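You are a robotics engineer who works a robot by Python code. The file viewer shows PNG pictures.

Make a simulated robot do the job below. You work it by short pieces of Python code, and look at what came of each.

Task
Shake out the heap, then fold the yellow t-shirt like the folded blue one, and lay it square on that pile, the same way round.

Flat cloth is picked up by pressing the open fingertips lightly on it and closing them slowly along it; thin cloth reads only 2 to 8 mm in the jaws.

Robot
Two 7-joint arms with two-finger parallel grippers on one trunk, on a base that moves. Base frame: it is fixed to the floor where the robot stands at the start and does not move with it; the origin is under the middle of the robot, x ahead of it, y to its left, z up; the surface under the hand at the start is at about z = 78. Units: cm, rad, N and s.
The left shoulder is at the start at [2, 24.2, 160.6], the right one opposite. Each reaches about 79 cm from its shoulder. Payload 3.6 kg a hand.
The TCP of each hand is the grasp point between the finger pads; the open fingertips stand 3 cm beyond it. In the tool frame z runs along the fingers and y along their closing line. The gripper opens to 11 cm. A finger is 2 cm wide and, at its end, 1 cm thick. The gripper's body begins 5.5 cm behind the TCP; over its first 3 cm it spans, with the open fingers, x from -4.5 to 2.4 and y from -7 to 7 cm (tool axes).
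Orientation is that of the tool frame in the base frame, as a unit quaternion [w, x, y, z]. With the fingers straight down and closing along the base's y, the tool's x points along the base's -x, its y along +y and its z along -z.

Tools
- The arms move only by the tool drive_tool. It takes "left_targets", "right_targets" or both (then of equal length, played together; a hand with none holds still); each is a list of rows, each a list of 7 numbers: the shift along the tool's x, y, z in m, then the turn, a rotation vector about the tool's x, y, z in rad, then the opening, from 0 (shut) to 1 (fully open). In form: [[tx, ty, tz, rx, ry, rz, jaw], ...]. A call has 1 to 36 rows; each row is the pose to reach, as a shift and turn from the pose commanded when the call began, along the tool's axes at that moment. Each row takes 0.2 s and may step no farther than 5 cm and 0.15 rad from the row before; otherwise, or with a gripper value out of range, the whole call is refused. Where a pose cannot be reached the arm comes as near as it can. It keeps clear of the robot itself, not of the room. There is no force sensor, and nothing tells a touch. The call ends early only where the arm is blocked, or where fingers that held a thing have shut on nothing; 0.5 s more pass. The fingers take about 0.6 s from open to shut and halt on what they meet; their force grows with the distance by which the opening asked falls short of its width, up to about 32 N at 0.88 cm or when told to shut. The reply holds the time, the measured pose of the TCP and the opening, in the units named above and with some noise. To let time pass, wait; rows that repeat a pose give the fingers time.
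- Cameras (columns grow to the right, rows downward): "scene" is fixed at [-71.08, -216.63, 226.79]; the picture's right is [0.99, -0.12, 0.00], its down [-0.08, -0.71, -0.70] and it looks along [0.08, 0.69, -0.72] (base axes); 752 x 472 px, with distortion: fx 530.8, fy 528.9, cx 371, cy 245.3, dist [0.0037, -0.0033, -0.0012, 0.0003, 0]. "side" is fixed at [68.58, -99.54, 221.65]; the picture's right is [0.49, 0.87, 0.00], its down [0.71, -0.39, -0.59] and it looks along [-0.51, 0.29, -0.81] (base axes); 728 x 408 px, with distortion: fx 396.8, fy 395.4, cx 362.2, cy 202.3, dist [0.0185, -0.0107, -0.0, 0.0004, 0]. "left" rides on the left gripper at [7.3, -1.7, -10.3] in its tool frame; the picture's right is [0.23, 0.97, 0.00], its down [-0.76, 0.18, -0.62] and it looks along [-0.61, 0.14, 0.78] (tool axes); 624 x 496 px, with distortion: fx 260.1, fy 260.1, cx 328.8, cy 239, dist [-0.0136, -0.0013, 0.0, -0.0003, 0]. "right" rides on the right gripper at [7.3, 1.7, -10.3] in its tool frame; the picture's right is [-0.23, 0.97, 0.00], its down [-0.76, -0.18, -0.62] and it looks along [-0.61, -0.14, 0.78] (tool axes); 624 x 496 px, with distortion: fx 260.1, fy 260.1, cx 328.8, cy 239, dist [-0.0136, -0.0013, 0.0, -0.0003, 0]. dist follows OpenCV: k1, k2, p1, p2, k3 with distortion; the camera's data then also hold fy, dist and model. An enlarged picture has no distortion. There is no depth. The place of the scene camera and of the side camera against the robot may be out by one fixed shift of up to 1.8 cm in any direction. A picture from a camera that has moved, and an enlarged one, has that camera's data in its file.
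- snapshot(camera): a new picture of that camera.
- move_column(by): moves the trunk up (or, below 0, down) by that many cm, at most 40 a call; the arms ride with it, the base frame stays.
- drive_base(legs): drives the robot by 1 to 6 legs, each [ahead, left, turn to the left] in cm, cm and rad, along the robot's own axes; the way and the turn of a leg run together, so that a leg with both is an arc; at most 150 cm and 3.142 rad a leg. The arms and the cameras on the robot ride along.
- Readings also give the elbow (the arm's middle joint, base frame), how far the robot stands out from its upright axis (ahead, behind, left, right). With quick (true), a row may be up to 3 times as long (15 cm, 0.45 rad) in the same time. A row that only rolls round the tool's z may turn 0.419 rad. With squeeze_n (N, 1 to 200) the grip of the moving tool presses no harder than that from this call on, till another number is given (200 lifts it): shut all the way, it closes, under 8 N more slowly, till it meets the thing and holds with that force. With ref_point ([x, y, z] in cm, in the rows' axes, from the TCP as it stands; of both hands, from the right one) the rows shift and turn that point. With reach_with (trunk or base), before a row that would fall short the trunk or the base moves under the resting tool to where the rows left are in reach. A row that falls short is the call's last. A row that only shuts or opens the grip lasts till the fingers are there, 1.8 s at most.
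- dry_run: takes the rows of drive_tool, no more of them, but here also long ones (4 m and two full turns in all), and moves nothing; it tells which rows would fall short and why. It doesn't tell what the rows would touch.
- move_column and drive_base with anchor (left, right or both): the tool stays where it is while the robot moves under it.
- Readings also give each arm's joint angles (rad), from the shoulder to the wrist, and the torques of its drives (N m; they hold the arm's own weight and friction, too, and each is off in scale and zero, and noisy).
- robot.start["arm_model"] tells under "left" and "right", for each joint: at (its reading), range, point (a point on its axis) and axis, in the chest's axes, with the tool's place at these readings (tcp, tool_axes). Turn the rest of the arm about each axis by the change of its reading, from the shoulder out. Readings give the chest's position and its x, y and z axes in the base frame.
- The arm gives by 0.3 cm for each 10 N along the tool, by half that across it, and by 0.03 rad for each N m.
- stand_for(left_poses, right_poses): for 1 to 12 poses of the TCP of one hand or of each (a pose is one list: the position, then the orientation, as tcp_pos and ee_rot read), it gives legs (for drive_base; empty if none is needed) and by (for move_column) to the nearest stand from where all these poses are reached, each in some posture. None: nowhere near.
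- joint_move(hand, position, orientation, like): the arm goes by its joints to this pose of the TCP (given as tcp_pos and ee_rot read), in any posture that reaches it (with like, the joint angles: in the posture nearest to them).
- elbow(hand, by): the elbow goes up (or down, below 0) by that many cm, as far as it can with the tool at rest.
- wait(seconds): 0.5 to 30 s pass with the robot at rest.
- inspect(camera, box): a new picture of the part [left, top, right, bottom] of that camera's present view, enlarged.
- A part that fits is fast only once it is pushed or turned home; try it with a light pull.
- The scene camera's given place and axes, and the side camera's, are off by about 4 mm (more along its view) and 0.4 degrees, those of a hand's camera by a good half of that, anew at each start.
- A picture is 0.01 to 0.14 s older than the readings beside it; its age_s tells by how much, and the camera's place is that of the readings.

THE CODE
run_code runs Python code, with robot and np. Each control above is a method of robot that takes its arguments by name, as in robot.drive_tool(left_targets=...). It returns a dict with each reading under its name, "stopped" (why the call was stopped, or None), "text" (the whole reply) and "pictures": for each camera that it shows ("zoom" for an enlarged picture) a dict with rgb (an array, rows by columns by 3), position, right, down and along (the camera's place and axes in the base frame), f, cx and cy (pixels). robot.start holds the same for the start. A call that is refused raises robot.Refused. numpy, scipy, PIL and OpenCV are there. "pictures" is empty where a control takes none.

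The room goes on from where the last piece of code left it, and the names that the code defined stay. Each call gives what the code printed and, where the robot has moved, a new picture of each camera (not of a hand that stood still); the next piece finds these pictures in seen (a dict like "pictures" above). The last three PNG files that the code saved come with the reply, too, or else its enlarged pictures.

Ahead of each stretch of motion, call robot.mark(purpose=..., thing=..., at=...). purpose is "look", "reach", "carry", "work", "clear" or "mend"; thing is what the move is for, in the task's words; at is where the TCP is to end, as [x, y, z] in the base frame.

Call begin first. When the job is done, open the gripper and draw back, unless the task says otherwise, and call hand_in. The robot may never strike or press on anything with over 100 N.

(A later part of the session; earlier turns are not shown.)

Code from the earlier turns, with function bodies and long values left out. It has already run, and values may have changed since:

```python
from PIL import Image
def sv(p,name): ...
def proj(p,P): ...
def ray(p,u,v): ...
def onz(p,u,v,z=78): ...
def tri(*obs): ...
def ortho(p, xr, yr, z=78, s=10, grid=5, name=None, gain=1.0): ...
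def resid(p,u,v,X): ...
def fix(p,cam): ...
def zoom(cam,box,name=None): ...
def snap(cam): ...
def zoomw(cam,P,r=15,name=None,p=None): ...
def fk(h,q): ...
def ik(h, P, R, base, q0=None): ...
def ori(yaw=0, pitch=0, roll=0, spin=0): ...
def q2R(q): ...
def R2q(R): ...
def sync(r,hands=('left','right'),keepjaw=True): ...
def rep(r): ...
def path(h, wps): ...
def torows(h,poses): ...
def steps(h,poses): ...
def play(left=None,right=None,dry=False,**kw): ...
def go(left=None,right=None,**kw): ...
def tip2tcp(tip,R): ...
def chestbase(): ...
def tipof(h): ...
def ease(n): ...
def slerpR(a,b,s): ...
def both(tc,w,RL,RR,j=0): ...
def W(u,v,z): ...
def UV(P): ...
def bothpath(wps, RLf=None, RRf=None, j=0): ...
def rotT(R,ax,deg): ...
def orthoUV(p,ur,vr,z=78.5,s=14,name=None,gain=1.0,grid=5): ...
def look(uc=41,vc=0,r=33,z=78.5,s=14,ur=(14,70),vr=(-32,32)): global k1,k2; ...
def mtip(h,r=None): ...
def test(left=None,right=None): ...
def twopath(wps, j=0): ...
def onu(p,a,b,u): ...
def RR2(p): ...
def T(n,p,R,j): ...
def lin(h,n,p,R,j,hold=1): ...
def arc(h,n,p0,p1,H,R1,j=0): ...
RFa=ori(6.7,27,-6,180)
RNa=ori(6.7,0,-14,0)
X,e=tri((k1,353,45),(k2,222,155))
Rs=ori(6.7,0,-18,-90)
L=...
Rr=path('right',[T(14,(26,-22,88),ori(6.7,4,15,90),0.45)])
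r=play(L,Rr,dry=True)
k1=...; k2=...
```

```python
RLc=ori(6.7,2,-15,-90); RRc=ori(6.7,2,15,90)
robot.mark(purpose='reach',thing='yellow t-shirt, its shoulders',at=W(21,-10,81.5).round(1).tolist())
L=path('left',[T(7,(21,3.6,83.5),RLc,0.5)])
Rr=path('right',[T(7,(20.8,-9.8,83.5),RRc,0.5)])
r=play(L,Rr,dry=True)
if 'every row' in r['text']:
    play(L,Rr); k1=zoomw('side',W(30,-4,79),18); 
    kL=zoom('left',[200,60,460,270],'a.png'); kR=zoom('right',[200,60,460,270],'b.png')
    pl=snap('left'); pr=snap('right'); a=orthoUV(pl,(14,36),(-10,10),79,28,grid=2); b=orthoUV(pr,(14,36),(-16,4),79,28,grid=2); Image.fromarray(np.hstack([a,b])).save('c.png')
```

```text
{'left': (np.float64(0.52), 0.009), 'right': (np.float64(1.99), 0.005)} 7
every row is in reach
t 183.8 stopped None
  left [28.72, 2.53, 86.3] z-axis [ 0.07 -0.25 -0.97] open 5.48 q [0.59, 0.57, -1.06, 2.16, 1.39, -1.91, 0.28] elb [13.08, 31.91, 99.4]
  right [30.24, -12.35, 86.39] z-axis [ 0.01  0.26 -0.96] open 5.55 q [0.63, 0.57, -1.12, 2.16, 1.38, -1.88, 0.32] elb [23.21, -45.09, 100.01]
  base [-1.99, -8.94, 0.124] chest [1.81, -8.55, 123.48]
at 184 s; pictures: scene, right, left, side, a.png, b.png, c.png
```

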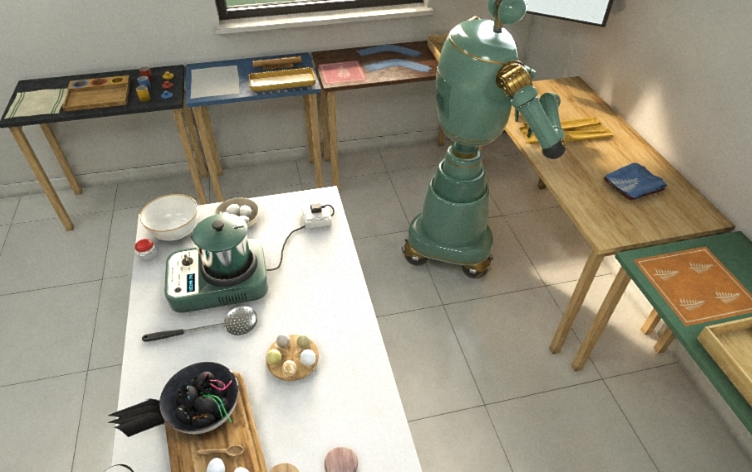

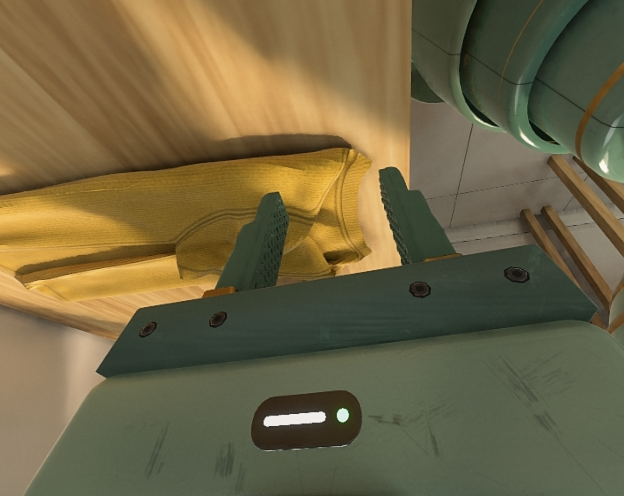

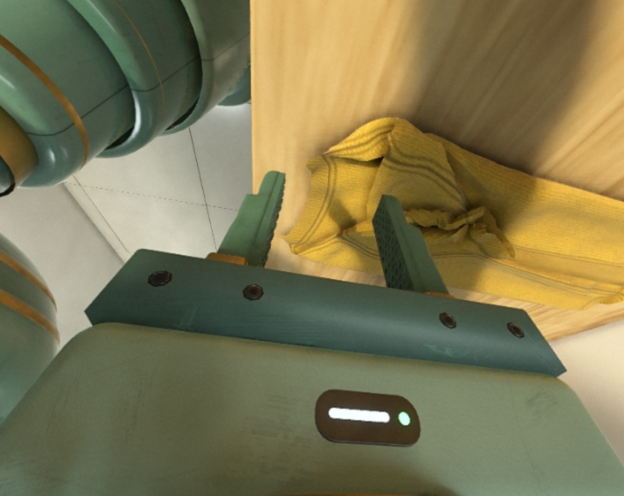

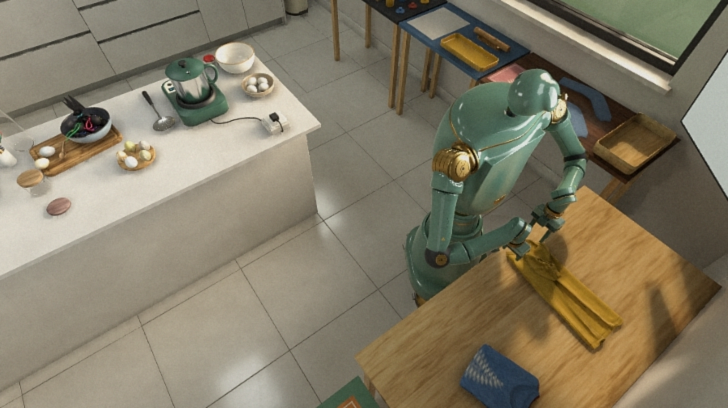

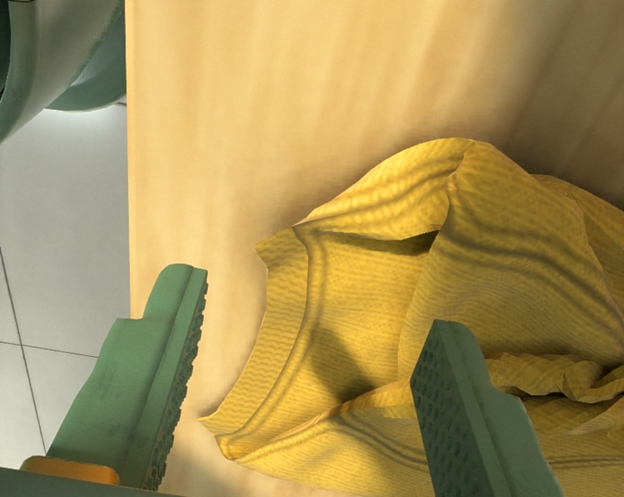

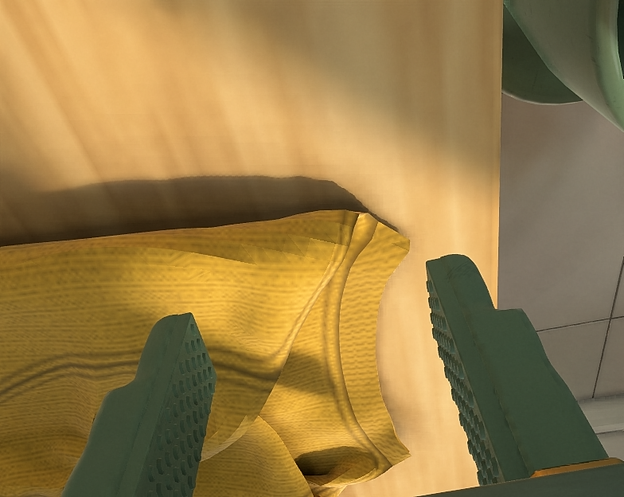

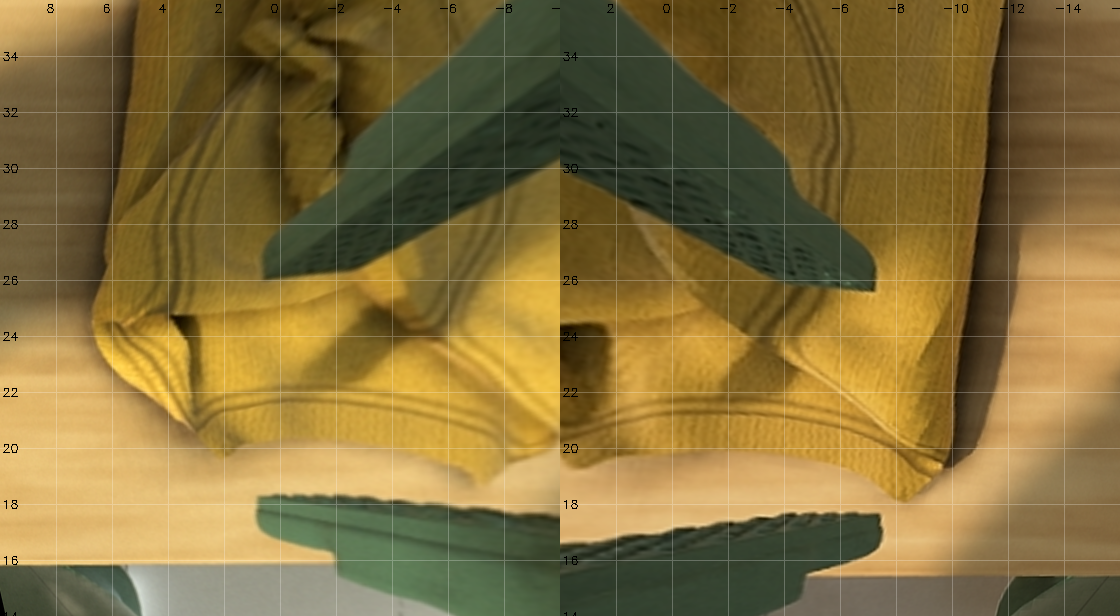

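```python
L=path('left',[T(4,(21.5,3.0,80),RLc,0.46),T(3,(21.5,3.0,78.6),RLc,0.46)])
Rr=path('right',[T(4,(20.1,-8.8,80),RRc,0.46),T(3,(20.1,-8.8,78.5),RRc,0.46)])
r=play(L,Rr,dry=True)
if 'every row' in r['text']:
    play(L,Rr); print(mtip('left'),mtip('right'))
    kL=zoom('left',[220,90,450,275],'a.png'); kR=zoom('right',[220,90,450,275],'b.png')
```

```text
{'left': (np.float64(1.1), 0.0), 'right': (np.float64(1.14), 0.0)} 7
every row is in reach
t 185.6 stopped None
  left [29.25, 2.0, 81.52] z-axis [ 0.07 -0.25 -0.97] open 5.14 q [0.52, 0.53, -1.07, 2.02, 1.23, -1.76, 0.12] elb [11.7, 30.7, 97.99]
  right [29.42, -11.42, 81.43] z-axis [ 0.01  0.26 -0.97] open 4.96 q [0.53, 0.52, -1.14, 2.04, 1.21, -1.75, 0.19] elb [20.78, -44.01, 97.99]
  base [-2.0, -8.94, 0.124] chest [1.75, -8.55, 123.53]
[21.57  2.93 78.62] [20.16 -8.87 78.53]
at 186 s; pictures: scene, right, left, side, a.png, b.png
```

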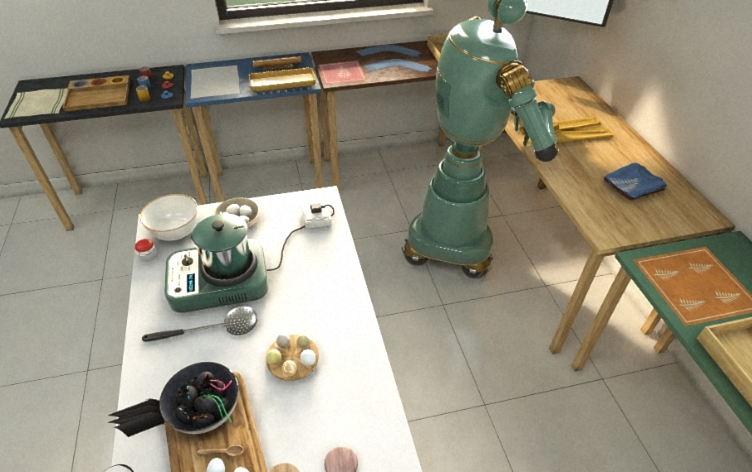

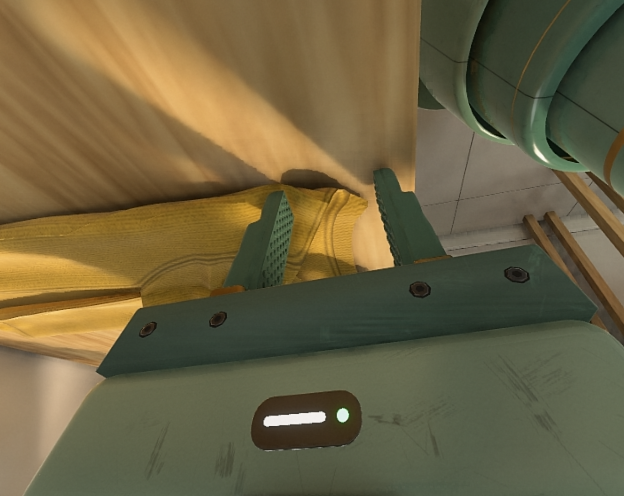

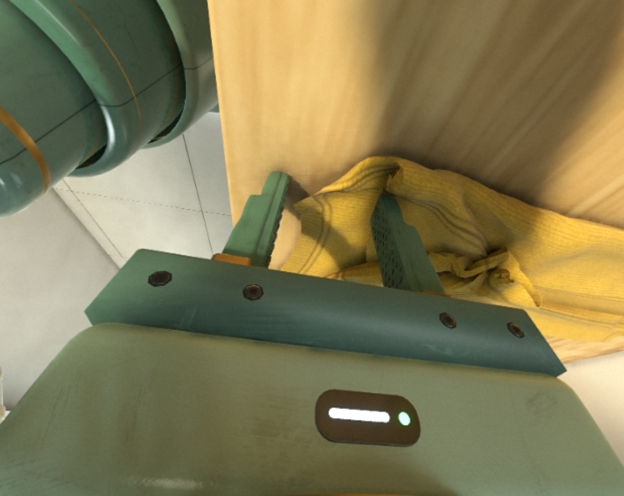

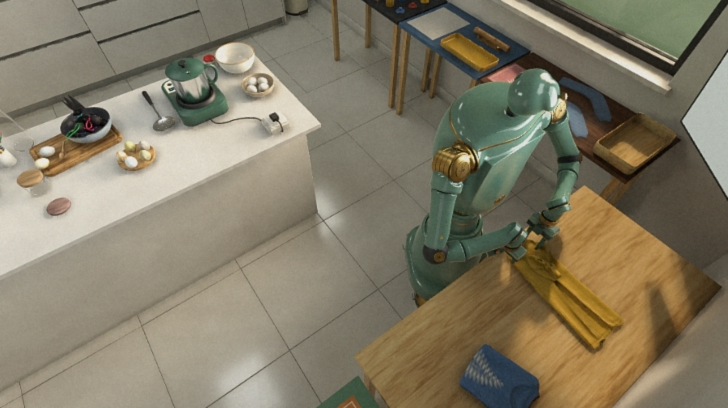

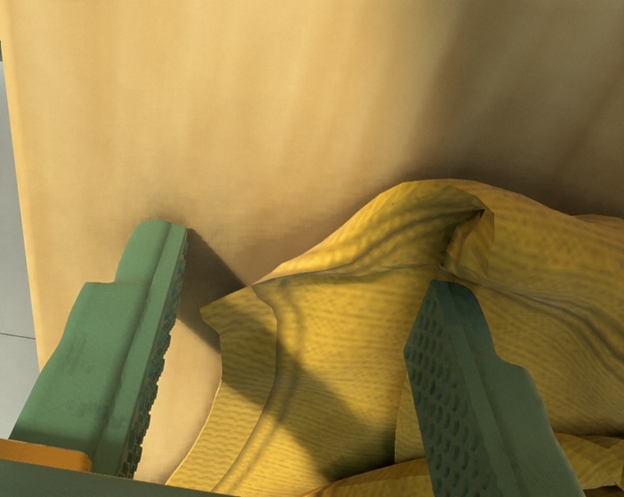

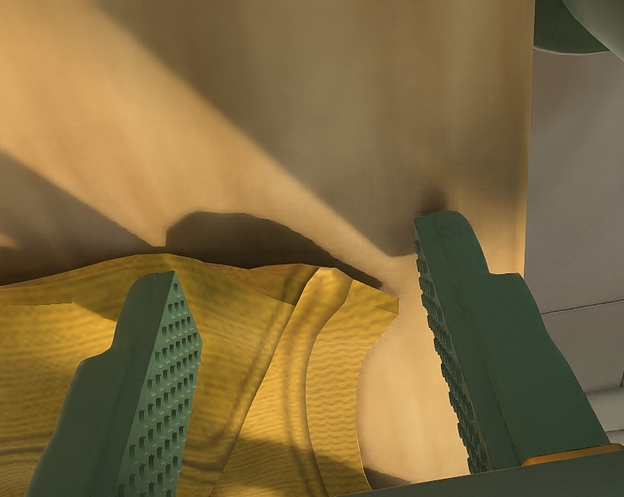

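```python
L=lin('left',8,(23.6,3.0,78.5),RLc,0); Rr=lin('right',8,(22.2,-8.8,78.4),RRc,0)
r=play(L,Rr); print(mtip('left'),mtip('right'))
kL=zoom('left',[220,90,450,275],'a.png'); kR=zoom('right',[220,90,450,275],'b.png'); k2=zoomw('scene',W(28,-4,79),16,'c.png')
```

```text
t 187.4 stopped None
  left [31.2, 2.25, 81.61] z-axis [ 0.06 -0.26 -0.96] open 0.3 q [0.56, 0.51, -1.06, 1.96, 1.28, -1.75, 0.08] elb [12.91, 30.31, 98.4]
  right [31.47, -11.21, 81.37] z-axis [ 0.    0.27 -0.96] open 0.33 q [0.56, 0.51, -1.12, 1.98, 1.24, -1.73, 0.14] elb [21.79, -43.49, 98.4]
  base [-2.0, -8.94, 0.124] chest [1.68, -8.54, 123.55]
[23.51  2.94 78.72] [22.22 -8.88 78.48]
at 187 s; pictures: scene, right, left, side, a.png, b.png, c.png
```

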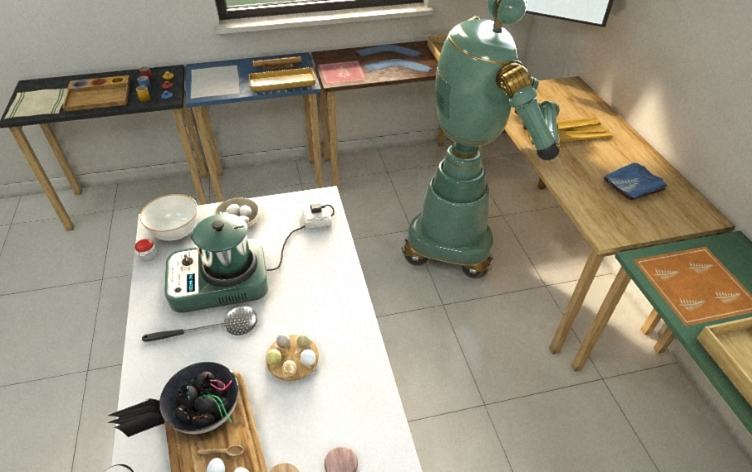

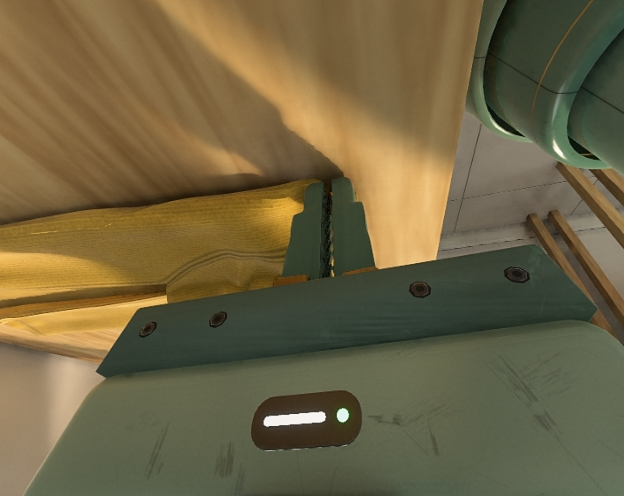

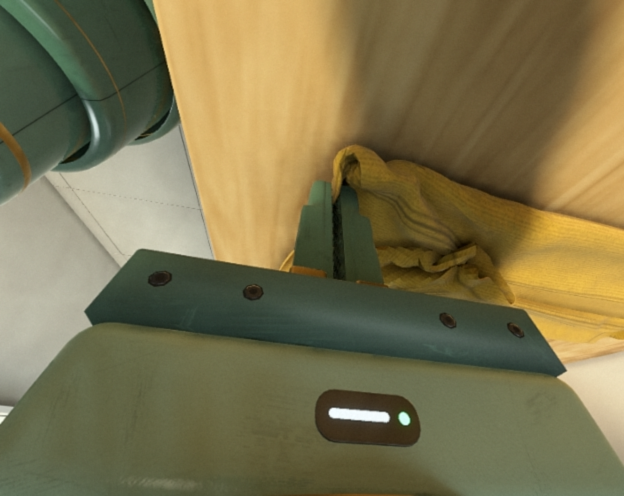

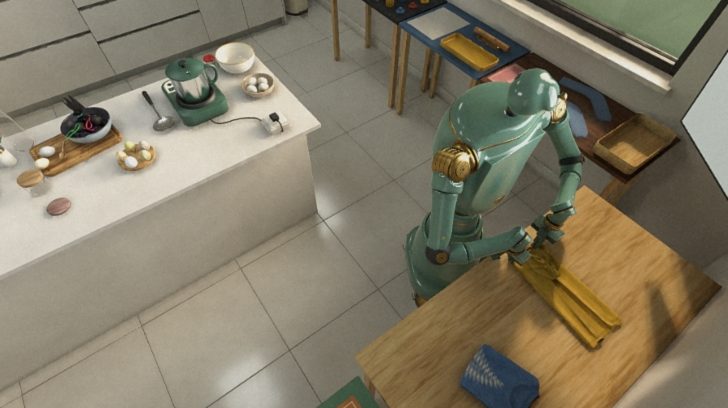

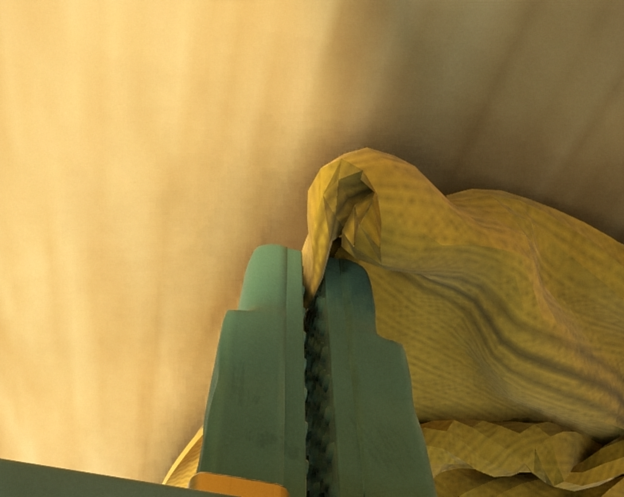

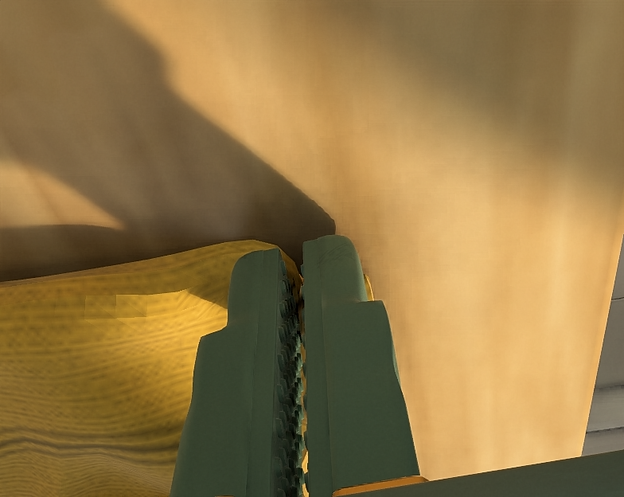

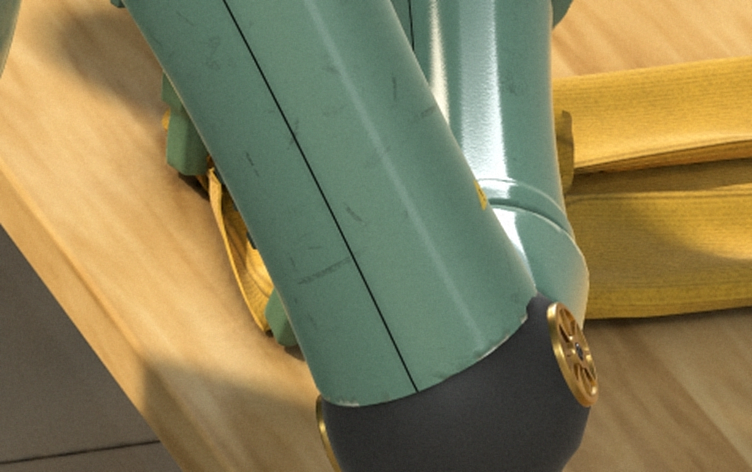

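```python
robot.mark(purpose='work',thing='yellow t-shirt: fold it in half, collar onto hem',at=W(58.5,-11,83).round(1).tolist())
def cpair(wps,j=0):
    # (n,u,z,pitch,vl,vr,du,roll)
    Lw=[];Rw=[]
    for n,u,z,pit,vl,vr,du,ro in wps:
        Lw.append(T(n,(u+du/2,vl,z),ori(6.7,pit,-ro,-90),j)); Rw.append(T(n,(u-du/2,vr,z),ori(6.7,pit,ro,90),j))
    return path('left',Lw),path('right',Rw)
L,Rr=cpair([(4,24.5,82.5,3,2.9,-8.9,1.3,15),(5,29.3,88.7,8,2.6,-9.3,1.0,16),(5,35.5,92,14,2.3,-9.6,0.7,17)])
r=play(L,Rr,dry=True)
if 'every row' in r['text']:
    play(L,Rr); k1=zoomw('side',W(42,-4,83),26,'a.png'); k2=zoomw('scene',W(42,-4,83),26,'b.png')
```

```text
{'left': (np.float64(1.65), 0.021), 'right': (np.float64(1.69), 0.021)} 14
every row is in reach
t 190.7 stopped None
  left [42.9, 3.04, 94.66] z-axis [ 0.27 -0.26 -0.93] open 0.3 q [0.86, 0.44, -0.93, 1.92, 1.45, -1.92, 0.17] elb [20.58, 29.4, 103.2]
  right [43.88, -10.6, 94.78] z-axis [ 0.21  0.31 -0.93] open 0.33 q [0.88, 0.48, -0.97, 1.96, 1.46, -1.89, 0.2] elb [29.19, -42.01, 104.01]
  base [-1.99, -8.94, 0.124] chest [1.78, -8.54, 123.52]
at 191 s; pictures: scene, right, left, side, a.png, b.png
```

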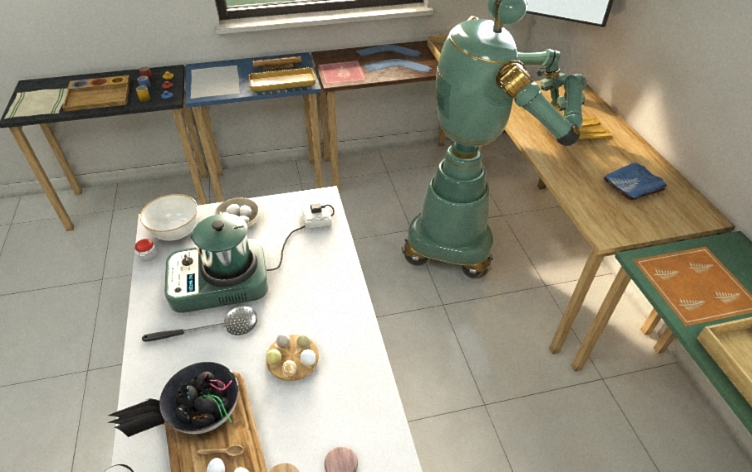

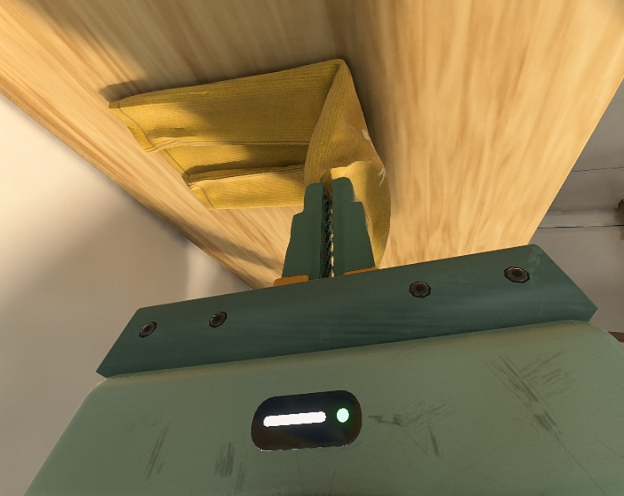

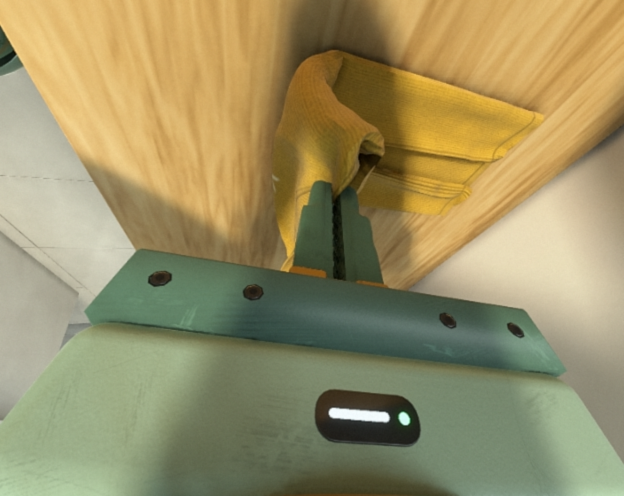

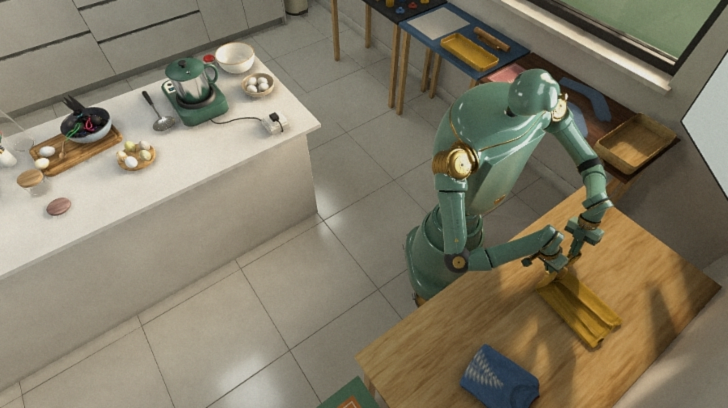

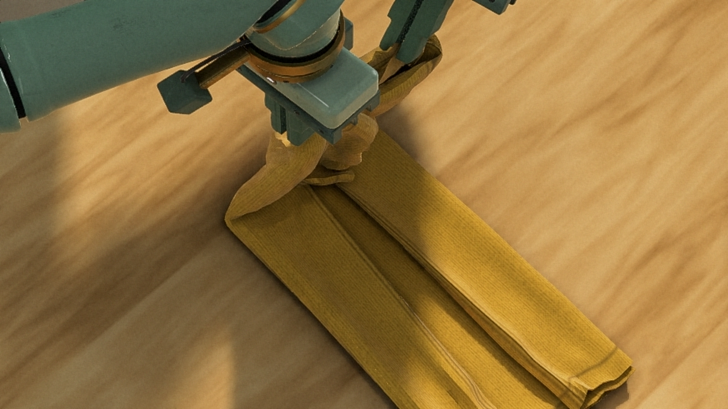

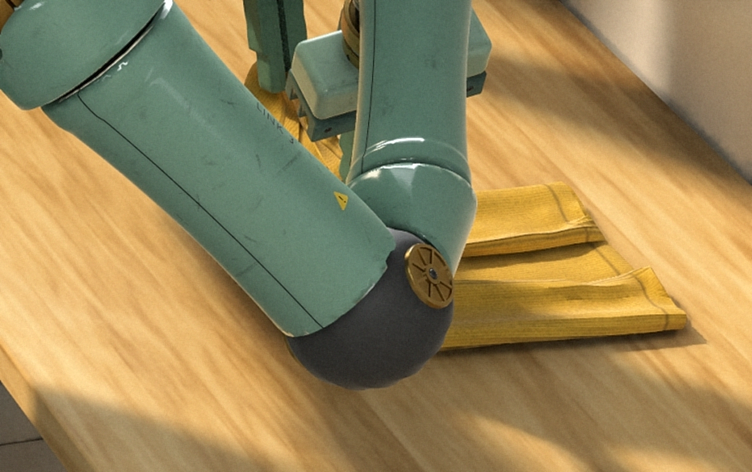

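```python
r=robot.drive_base(legs=[[11.6,-0.1,-0.007]]); rep(r); sync(r); print(mtip('left'),mtip('right'),UV([*r['robot x, y, heading'][:2],0]))
L,Rr=cpair([(5,53.3,88.3,12,2.0,-9.9,0.3,17),(4,57.4,84,8,1.8,-10.1,0.1,17),(4,58.8,81.0,5,1.8,-10.1,0,17)])
r=play(L,Rr,dry=True)
if 'every row' in r['text']:
    play(L,Rr); k1=zoomw('side',W(50,-4,81),22,'a.png'); k2=zoomw('scene',W(50,-4,81),22,'b.png')
    pl=snap('left'); pr=snap('right'); a=orthoUV(pl,(38,68),(-12,10),79,22,grid=2); b=orthoUV(pr,(38,68),(-18,4),79,22,grid=2); Image.fromarray(np.hstack([a,b])).save('c.png')
```

```text
t 192.9 stopped None
  left [54.76, 3.99, 94.66] z-axis [ 0.27 -0.26 -0.93] open 0.3 q [0.86, 0.44, -0.93, 1.92, 1.45, -1.92, 0.17] elb [32.52, 30.5, 103.21]
  right [55.53, -9.65, 94.72] z-axis [ 0.21  0.31 -0.93] open 0.33 q [0.88, 0.48, -0.97, 1.96, 1.46, -1.9, 0.2] elb [40.61, -41.0, 103.98]
  base [9.49, -7.99, 0.112] chest [13.54, -7.3, 123.53]
[47.73  1.83 91.88] [ 46.92 -10.09  91.94] [ 0.66 -3.91  0.  ]
{'left': (np.float64(1.66), 0.017), 'right': (np.float64(1.7), 0.017)} 13
every row is in reach
t 196.1 stopped None
  left [66.08, 5.32, 83.97] z-axis [ 0.12 -0.28 -0.95] open 0.3 q [0.97, 0.15, -0.87, 0.99, 1.37, -1.57, -0.53] elb [37.19, 22.09, 104.59]
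  right [67.68, -8.28, 83.98] z-axis [ 0.06  0.3  -0.95] open 0.33 q [0.99, 0.16, -0.91, 0.98, 1.4, -1.56, -0.54] elb [43.4, -31.01, 105.0]
  base [9.46, -7.99, 0.112] chest [13.38, -7.3, 123.54]
at 196 s; pictures: scene, right, left, side, a.png, b.png, c.png
```

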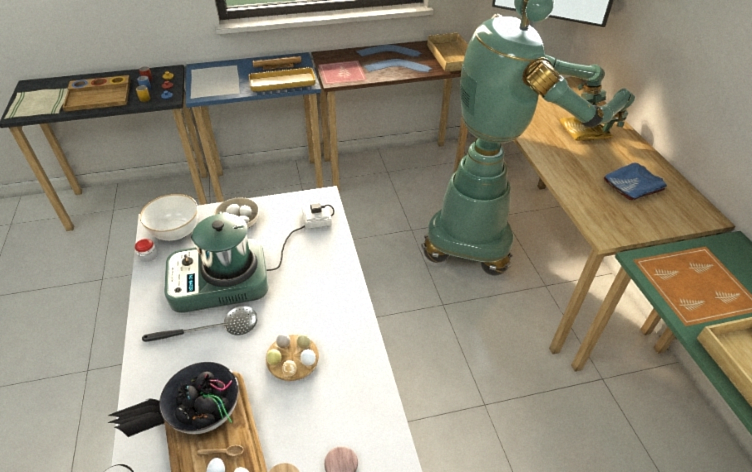

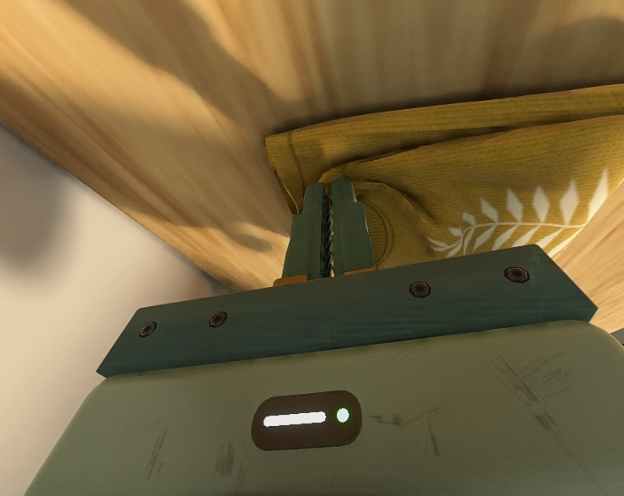

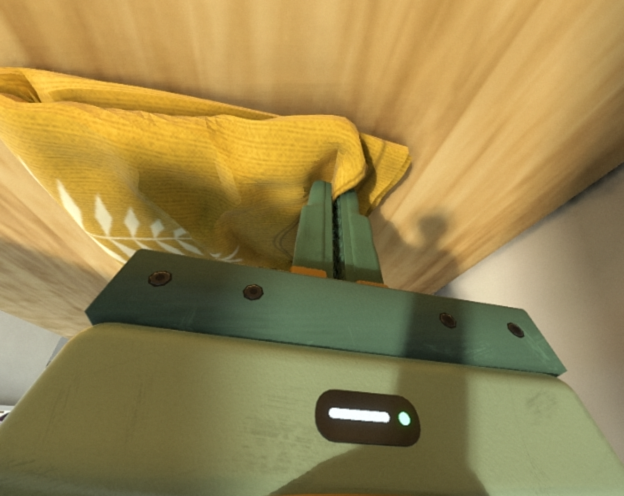

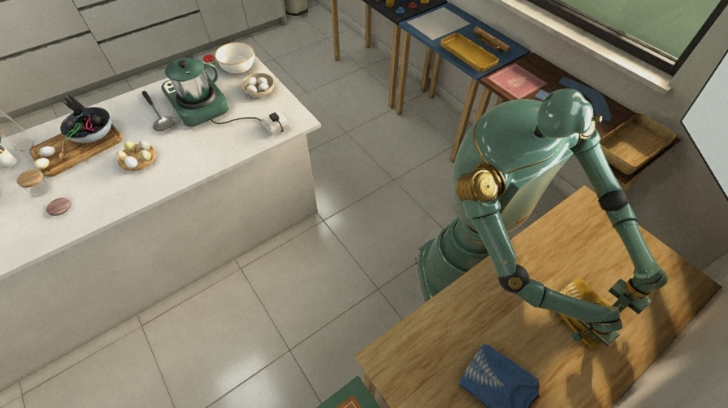

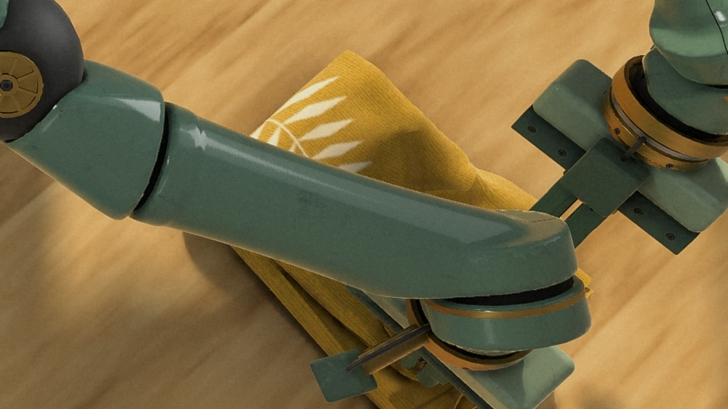

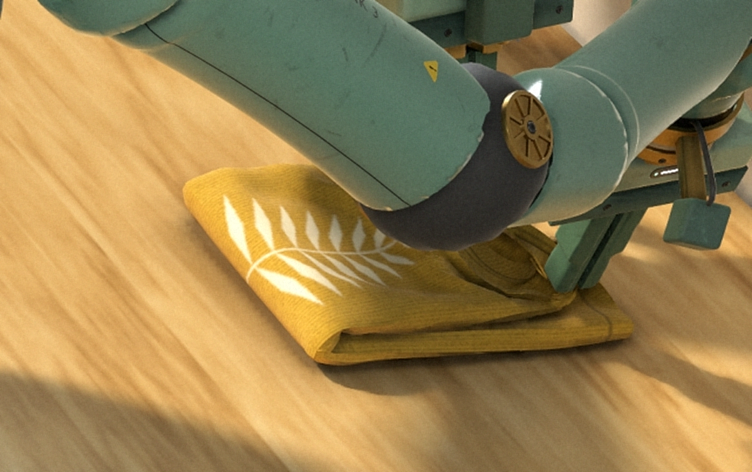

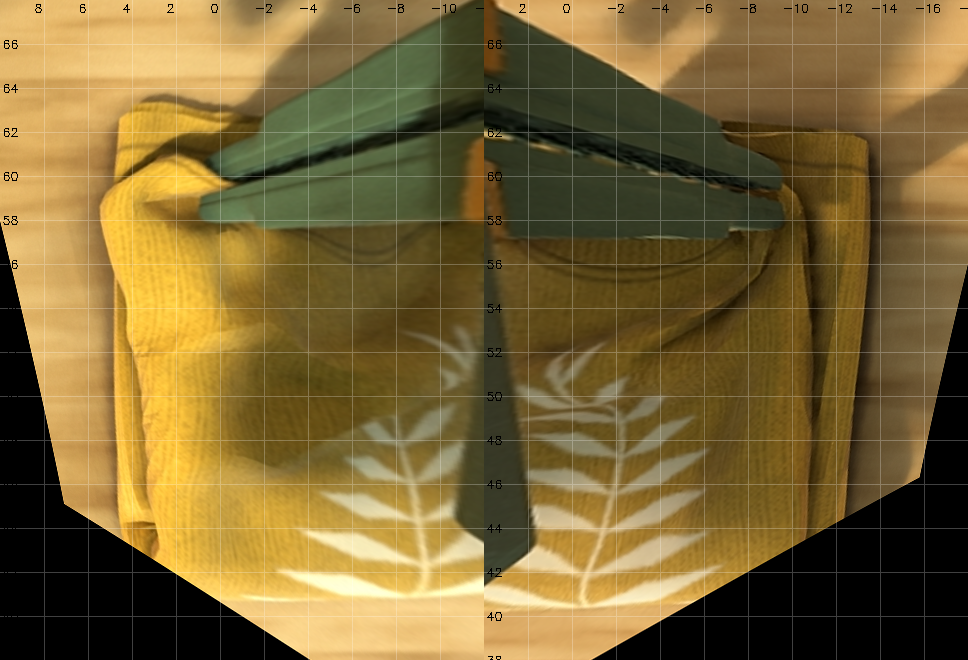

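```python
L,Rr=cpair([(3,59.2,80.7,5,0.6,-11.3,0.3,17)])
play(L,Rr)
robot.mark(purpose='clear',thing='yellow t-shirt, shoulders',at=W(58,-20,91).round(1).tolist())
L=path('left',[T(3,(60.7,0.6,80.9),ori(6.7,11,-17,-90),0.25),T(4,(65,0.9,81.0),ori(6.7,20,-17,-90),0.25),T(3,(64.5,2,86),ori(6.7,24,-17,-90),0.3),T(7,(44,9,90),ori(6.7,25,-15,-90),0.4)])
Rr=path('right',[T(3,(60.3,-11.3,80.7),ori(6.7,11,17,90),0.25),T(4,(64.6,-11.3,80.8),ori(6.7,20,17,90),0.25),T(3,(64.2,-12.5,86),ori(6.7,24,17,90),0.3),T(7,(40,-18,90),ori(6.7,25,15,90),0.4)])
r=play(L,Rr,dry=True)
if 'every row' in r['text']:
    play(L,Rr); k1=zoomw('side',W(52,-4,81),20,'a.png'); k2=zoomw('scene',W(52,-4,81),20,'b.png')
    a=orthoUV(k1,(36,70),(-20,12),80,18,gain=1.3,grid=2); b=orthoUV(k2,(36,70),(-20,12),80,18,grid=2); Image.fromarray(np.hstack([a,b])).save('c.png')
```

```text
t 197.9 stopped None
  left [66.85, 4.14, 83.59] z-axis [ 0.12 -0.28 -0.95] open 0.3 q [1.0, 0.1, -0.88, 0.9, 1.35, -1.54, -0.57] elb [37.9, 20.5, 105.1]
  right [68.09, -9.47, 83.56] z-axis [ 0.06  0.3  -0.95] open 0.33 q [0.99, 0.18, -0.9, 0.96, 1.4, -1.55, -0.58] elb [43.31, -31.5, 104.9]
  base [9.46, -7.99, 0.112] chest [13.38, -7.3, 123.54]
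{'left': (np.float64(4.84), 0.039), 'right': (np.float64(5.62), 0.039)} 17
every row is in reach
Traceback (most recent call last):
  File "code70", line 9, in <module>
    play(L,Rr); k1=zoomw('side',W(52,-4,81),20,'a.png'); k2=zoomw('scene',W(52,-4,81),20,'b.png')
    ~~~~^^^^^^
  File "code9", line 65, in play
    r=robot.drive_tool(**{h+'_targets':torows(h,d[h]) for h in d},**kw)
Refused: row 16 steps farther than a row can; nothing moved
at 198 s; pictures: scene, right, left, side
```

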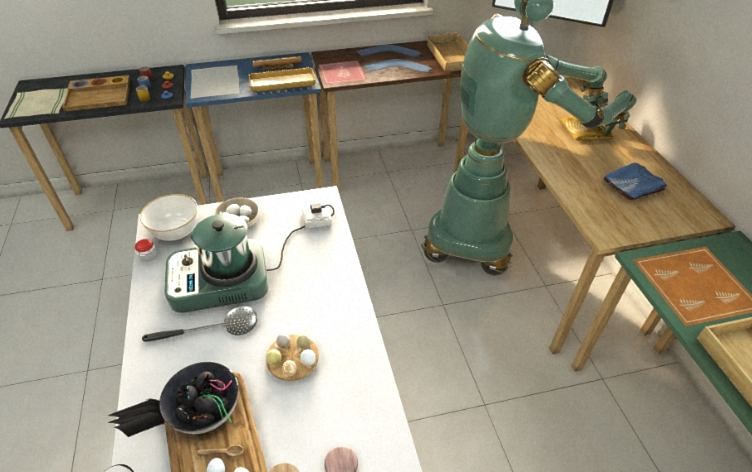

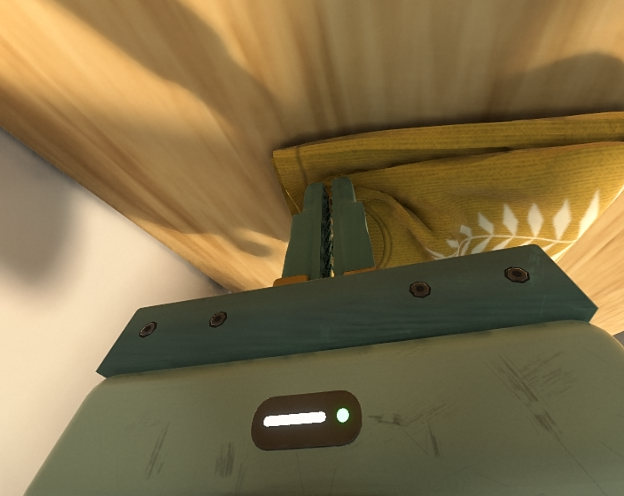

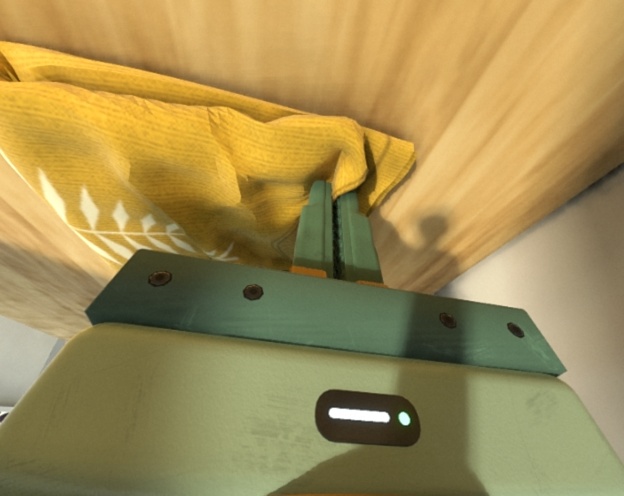

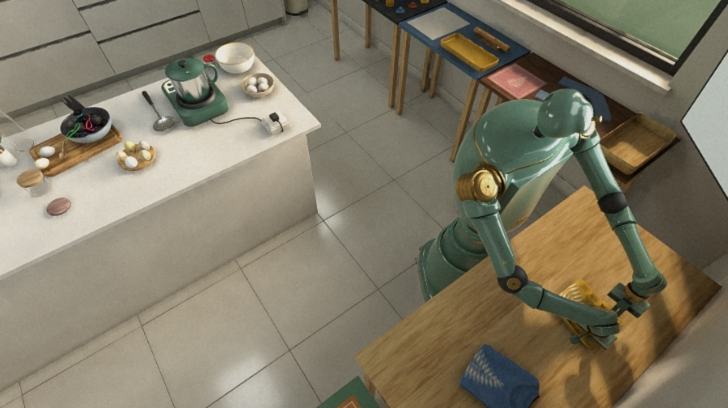

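```python
L=path('left',[T(3,(60.7,0.6,80.9),ori(6.7,11,-17,-90),0.25),T(4,(65,0.9,81.0),ori(6.7,20,-17,-90),0.25),T(3,(64.5,2,86),ori(6.7,24,-17,-90),0.3),T(4,(57,6,89),ori(6.7,22,-15,-90),0.3)])
Rr=path('right',[T(3,(60.3,-11.3,80.7),ori(6.7,11,17,90),0.25),T(4,(64.6,-11.3,80.8),ori(6.7,20,17,90),0.25),T(3,(64.2,-12.5,86),ori(6.7,24,17,90),0.3),T(4,(57,-14,89),ori(6.7,22,15,90),0.3)])
r=play(L,Rr,dry=True)
def lookp(uc=52,vc=-4,r=20,z=80):
    global k1,k2
    k1=zoomw('side',W(uc,vc,81),r,'a.png'); k2=zoomw('scene',W(uc,vc,81),r,'b.png')
    a=orthoUV(k1,(uc-17,uc+17),(vc-16,vc+16),z,18,gain=1.3,grid=2); b=orthoUV(k2,(uc-17,uc+17),(vc-16,vc+16),z,18,grid=2); Image.fromarray(np.hstack([a,b])).save('c.png')
if 'every row' in r['text']:
    play(L,Rr); lookp()
```

```text
{'left': (np.float64(2.96), 0.039), 'right': (np.float64(2.61), 0.039)} 14
every row is in reach
t 201.2 stopped None
  left [63.07, 8.96, 91.77] z-axis [ 0.41 -0.19 -0.89] open 3.37 q [0.87, 0.43, -0.88, 1.64, 1.2, -1.65, -0.17] elb [32.9, 30.09, 103.4]
  right [65.44, -12.36, 91.78] z-axis [ 0.35  0.28 -0.89] open 3.15 q [0.89, 0.44, -0.91, 1.64, 1.22, -1.63, -0.18] elb [40.9, -40.0, 103.9]
  base [9.46, -7.99, 0.112] chest [13.39, -7.3, 123.54]
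at 201 s; pictures: scene, right, left, side, a.png, b.png, c.png
```

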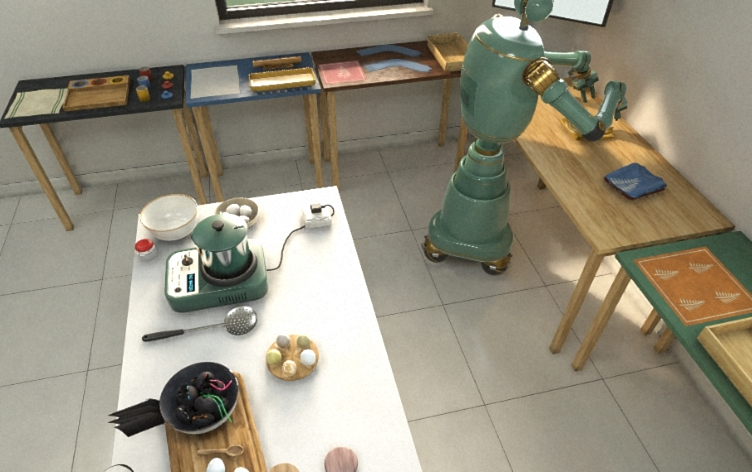

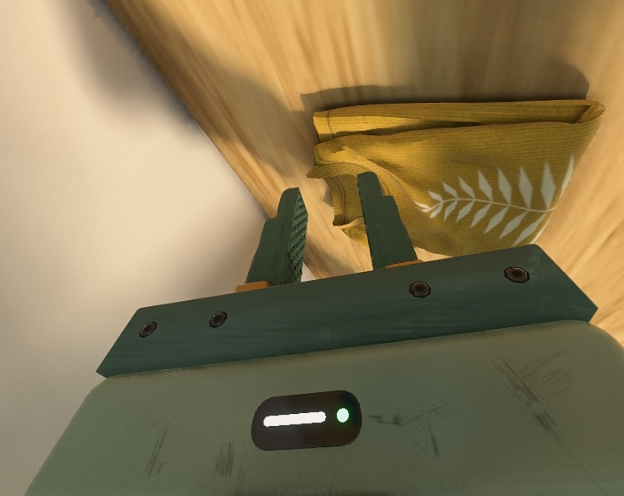

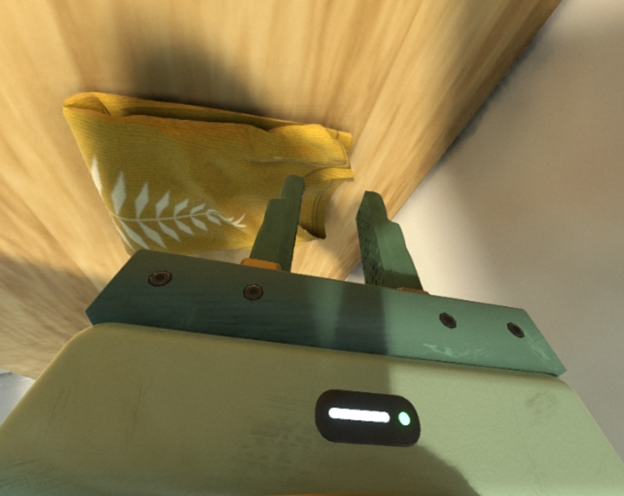

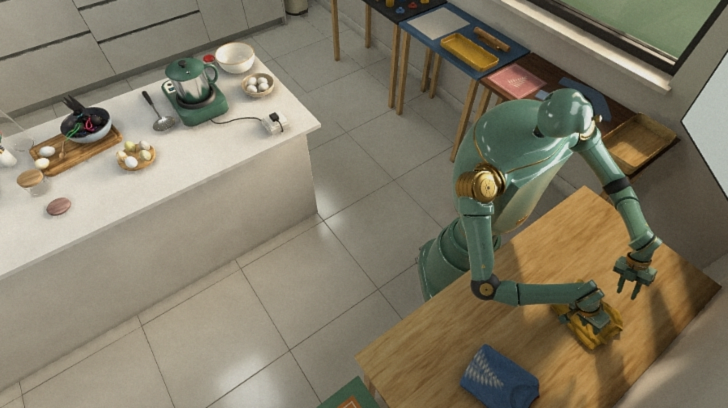

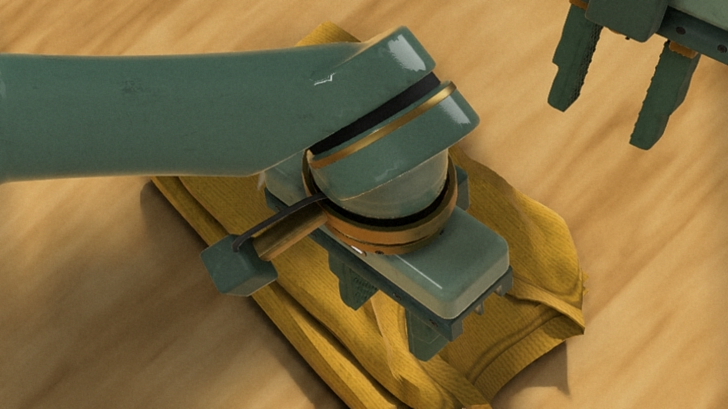

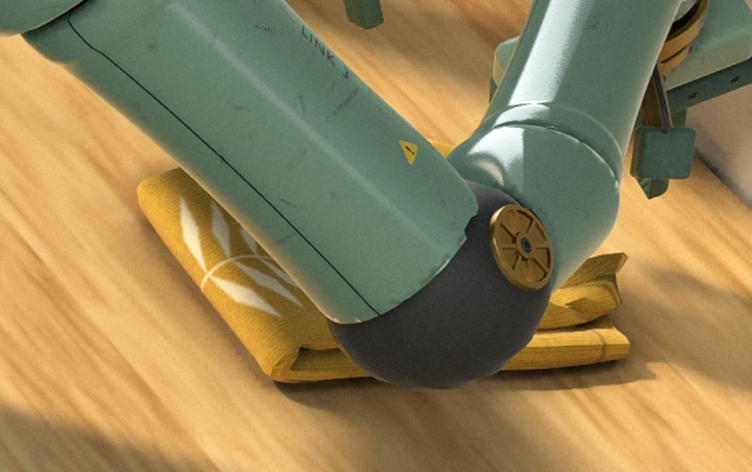

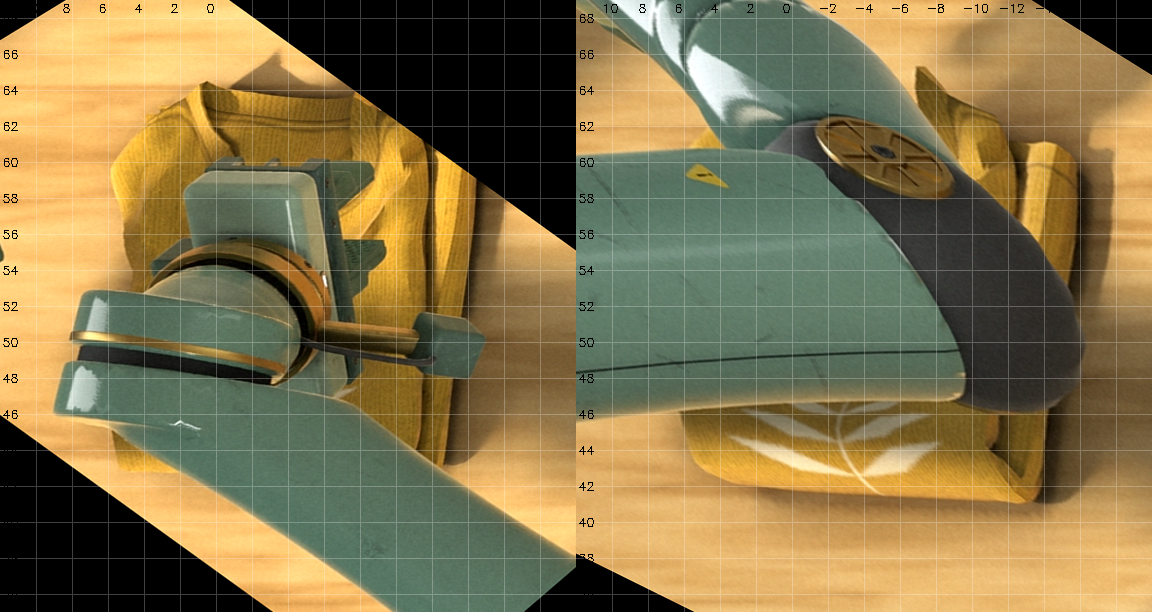

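```python
kL=zoom('left',[50,60,380,290],'a.png'); kR=zoom('right',[290,70,620,290],'b.png')
pl=snap('left'); pr=snap('right')
for nm,a,b in [('neckL',(354,178),(334,222)),('neckR',(325,238),(307,175)),('fern tip',(245,226),(418,207)),('fern base',(113,216),(553,207))]:
    X,e=tri((pl,*a),(pr,*b)); print(nm,UV(X),e)
for nm,p,a in [('foldL',pl,(66,103)),('foldR',pr,(603,105)),('hemL',pl,(351,134)),('hemR',pr,(314,115))]:
    print(nm,UV(onz(p,*a,78.8)),UV(onz(p,*a,79.6)))
a=orthoUV(pl,(38,68),(-16,10),79.3,20,grid=2); b=orthoUV(pr,(38,68),(-18,8),79.3,20,grid=2); Image.fromarray(np.hstack([a,b])).save('c.png')
```

```text
neckL [64.42 -0.1  80.51] [0.45, 0.45]
neckR [63.84 -9.16 81.75] [0.38, 0.38]
fern tip [53.68 -5.44 82.22] [0.38, 0.38]
fern base [43.46 -4.75 81.21] [0.19, 0.19]
foldL [43.08  3.5  78.8 ] [43.38  4.01 79.6 ]
foldR [ 42.29 -11.53  78.8 ] [ 42.62 -12.04  79.6 ]
hemL [63.57  3.59 78.8 ] [63.04  4.09 79.6 ]
hemR [ 61.97 -13.56  78.8 ] [ 61.5  -13.99  79.6 ]
at 201 s; pictures: a.png, b.png, c.png
```

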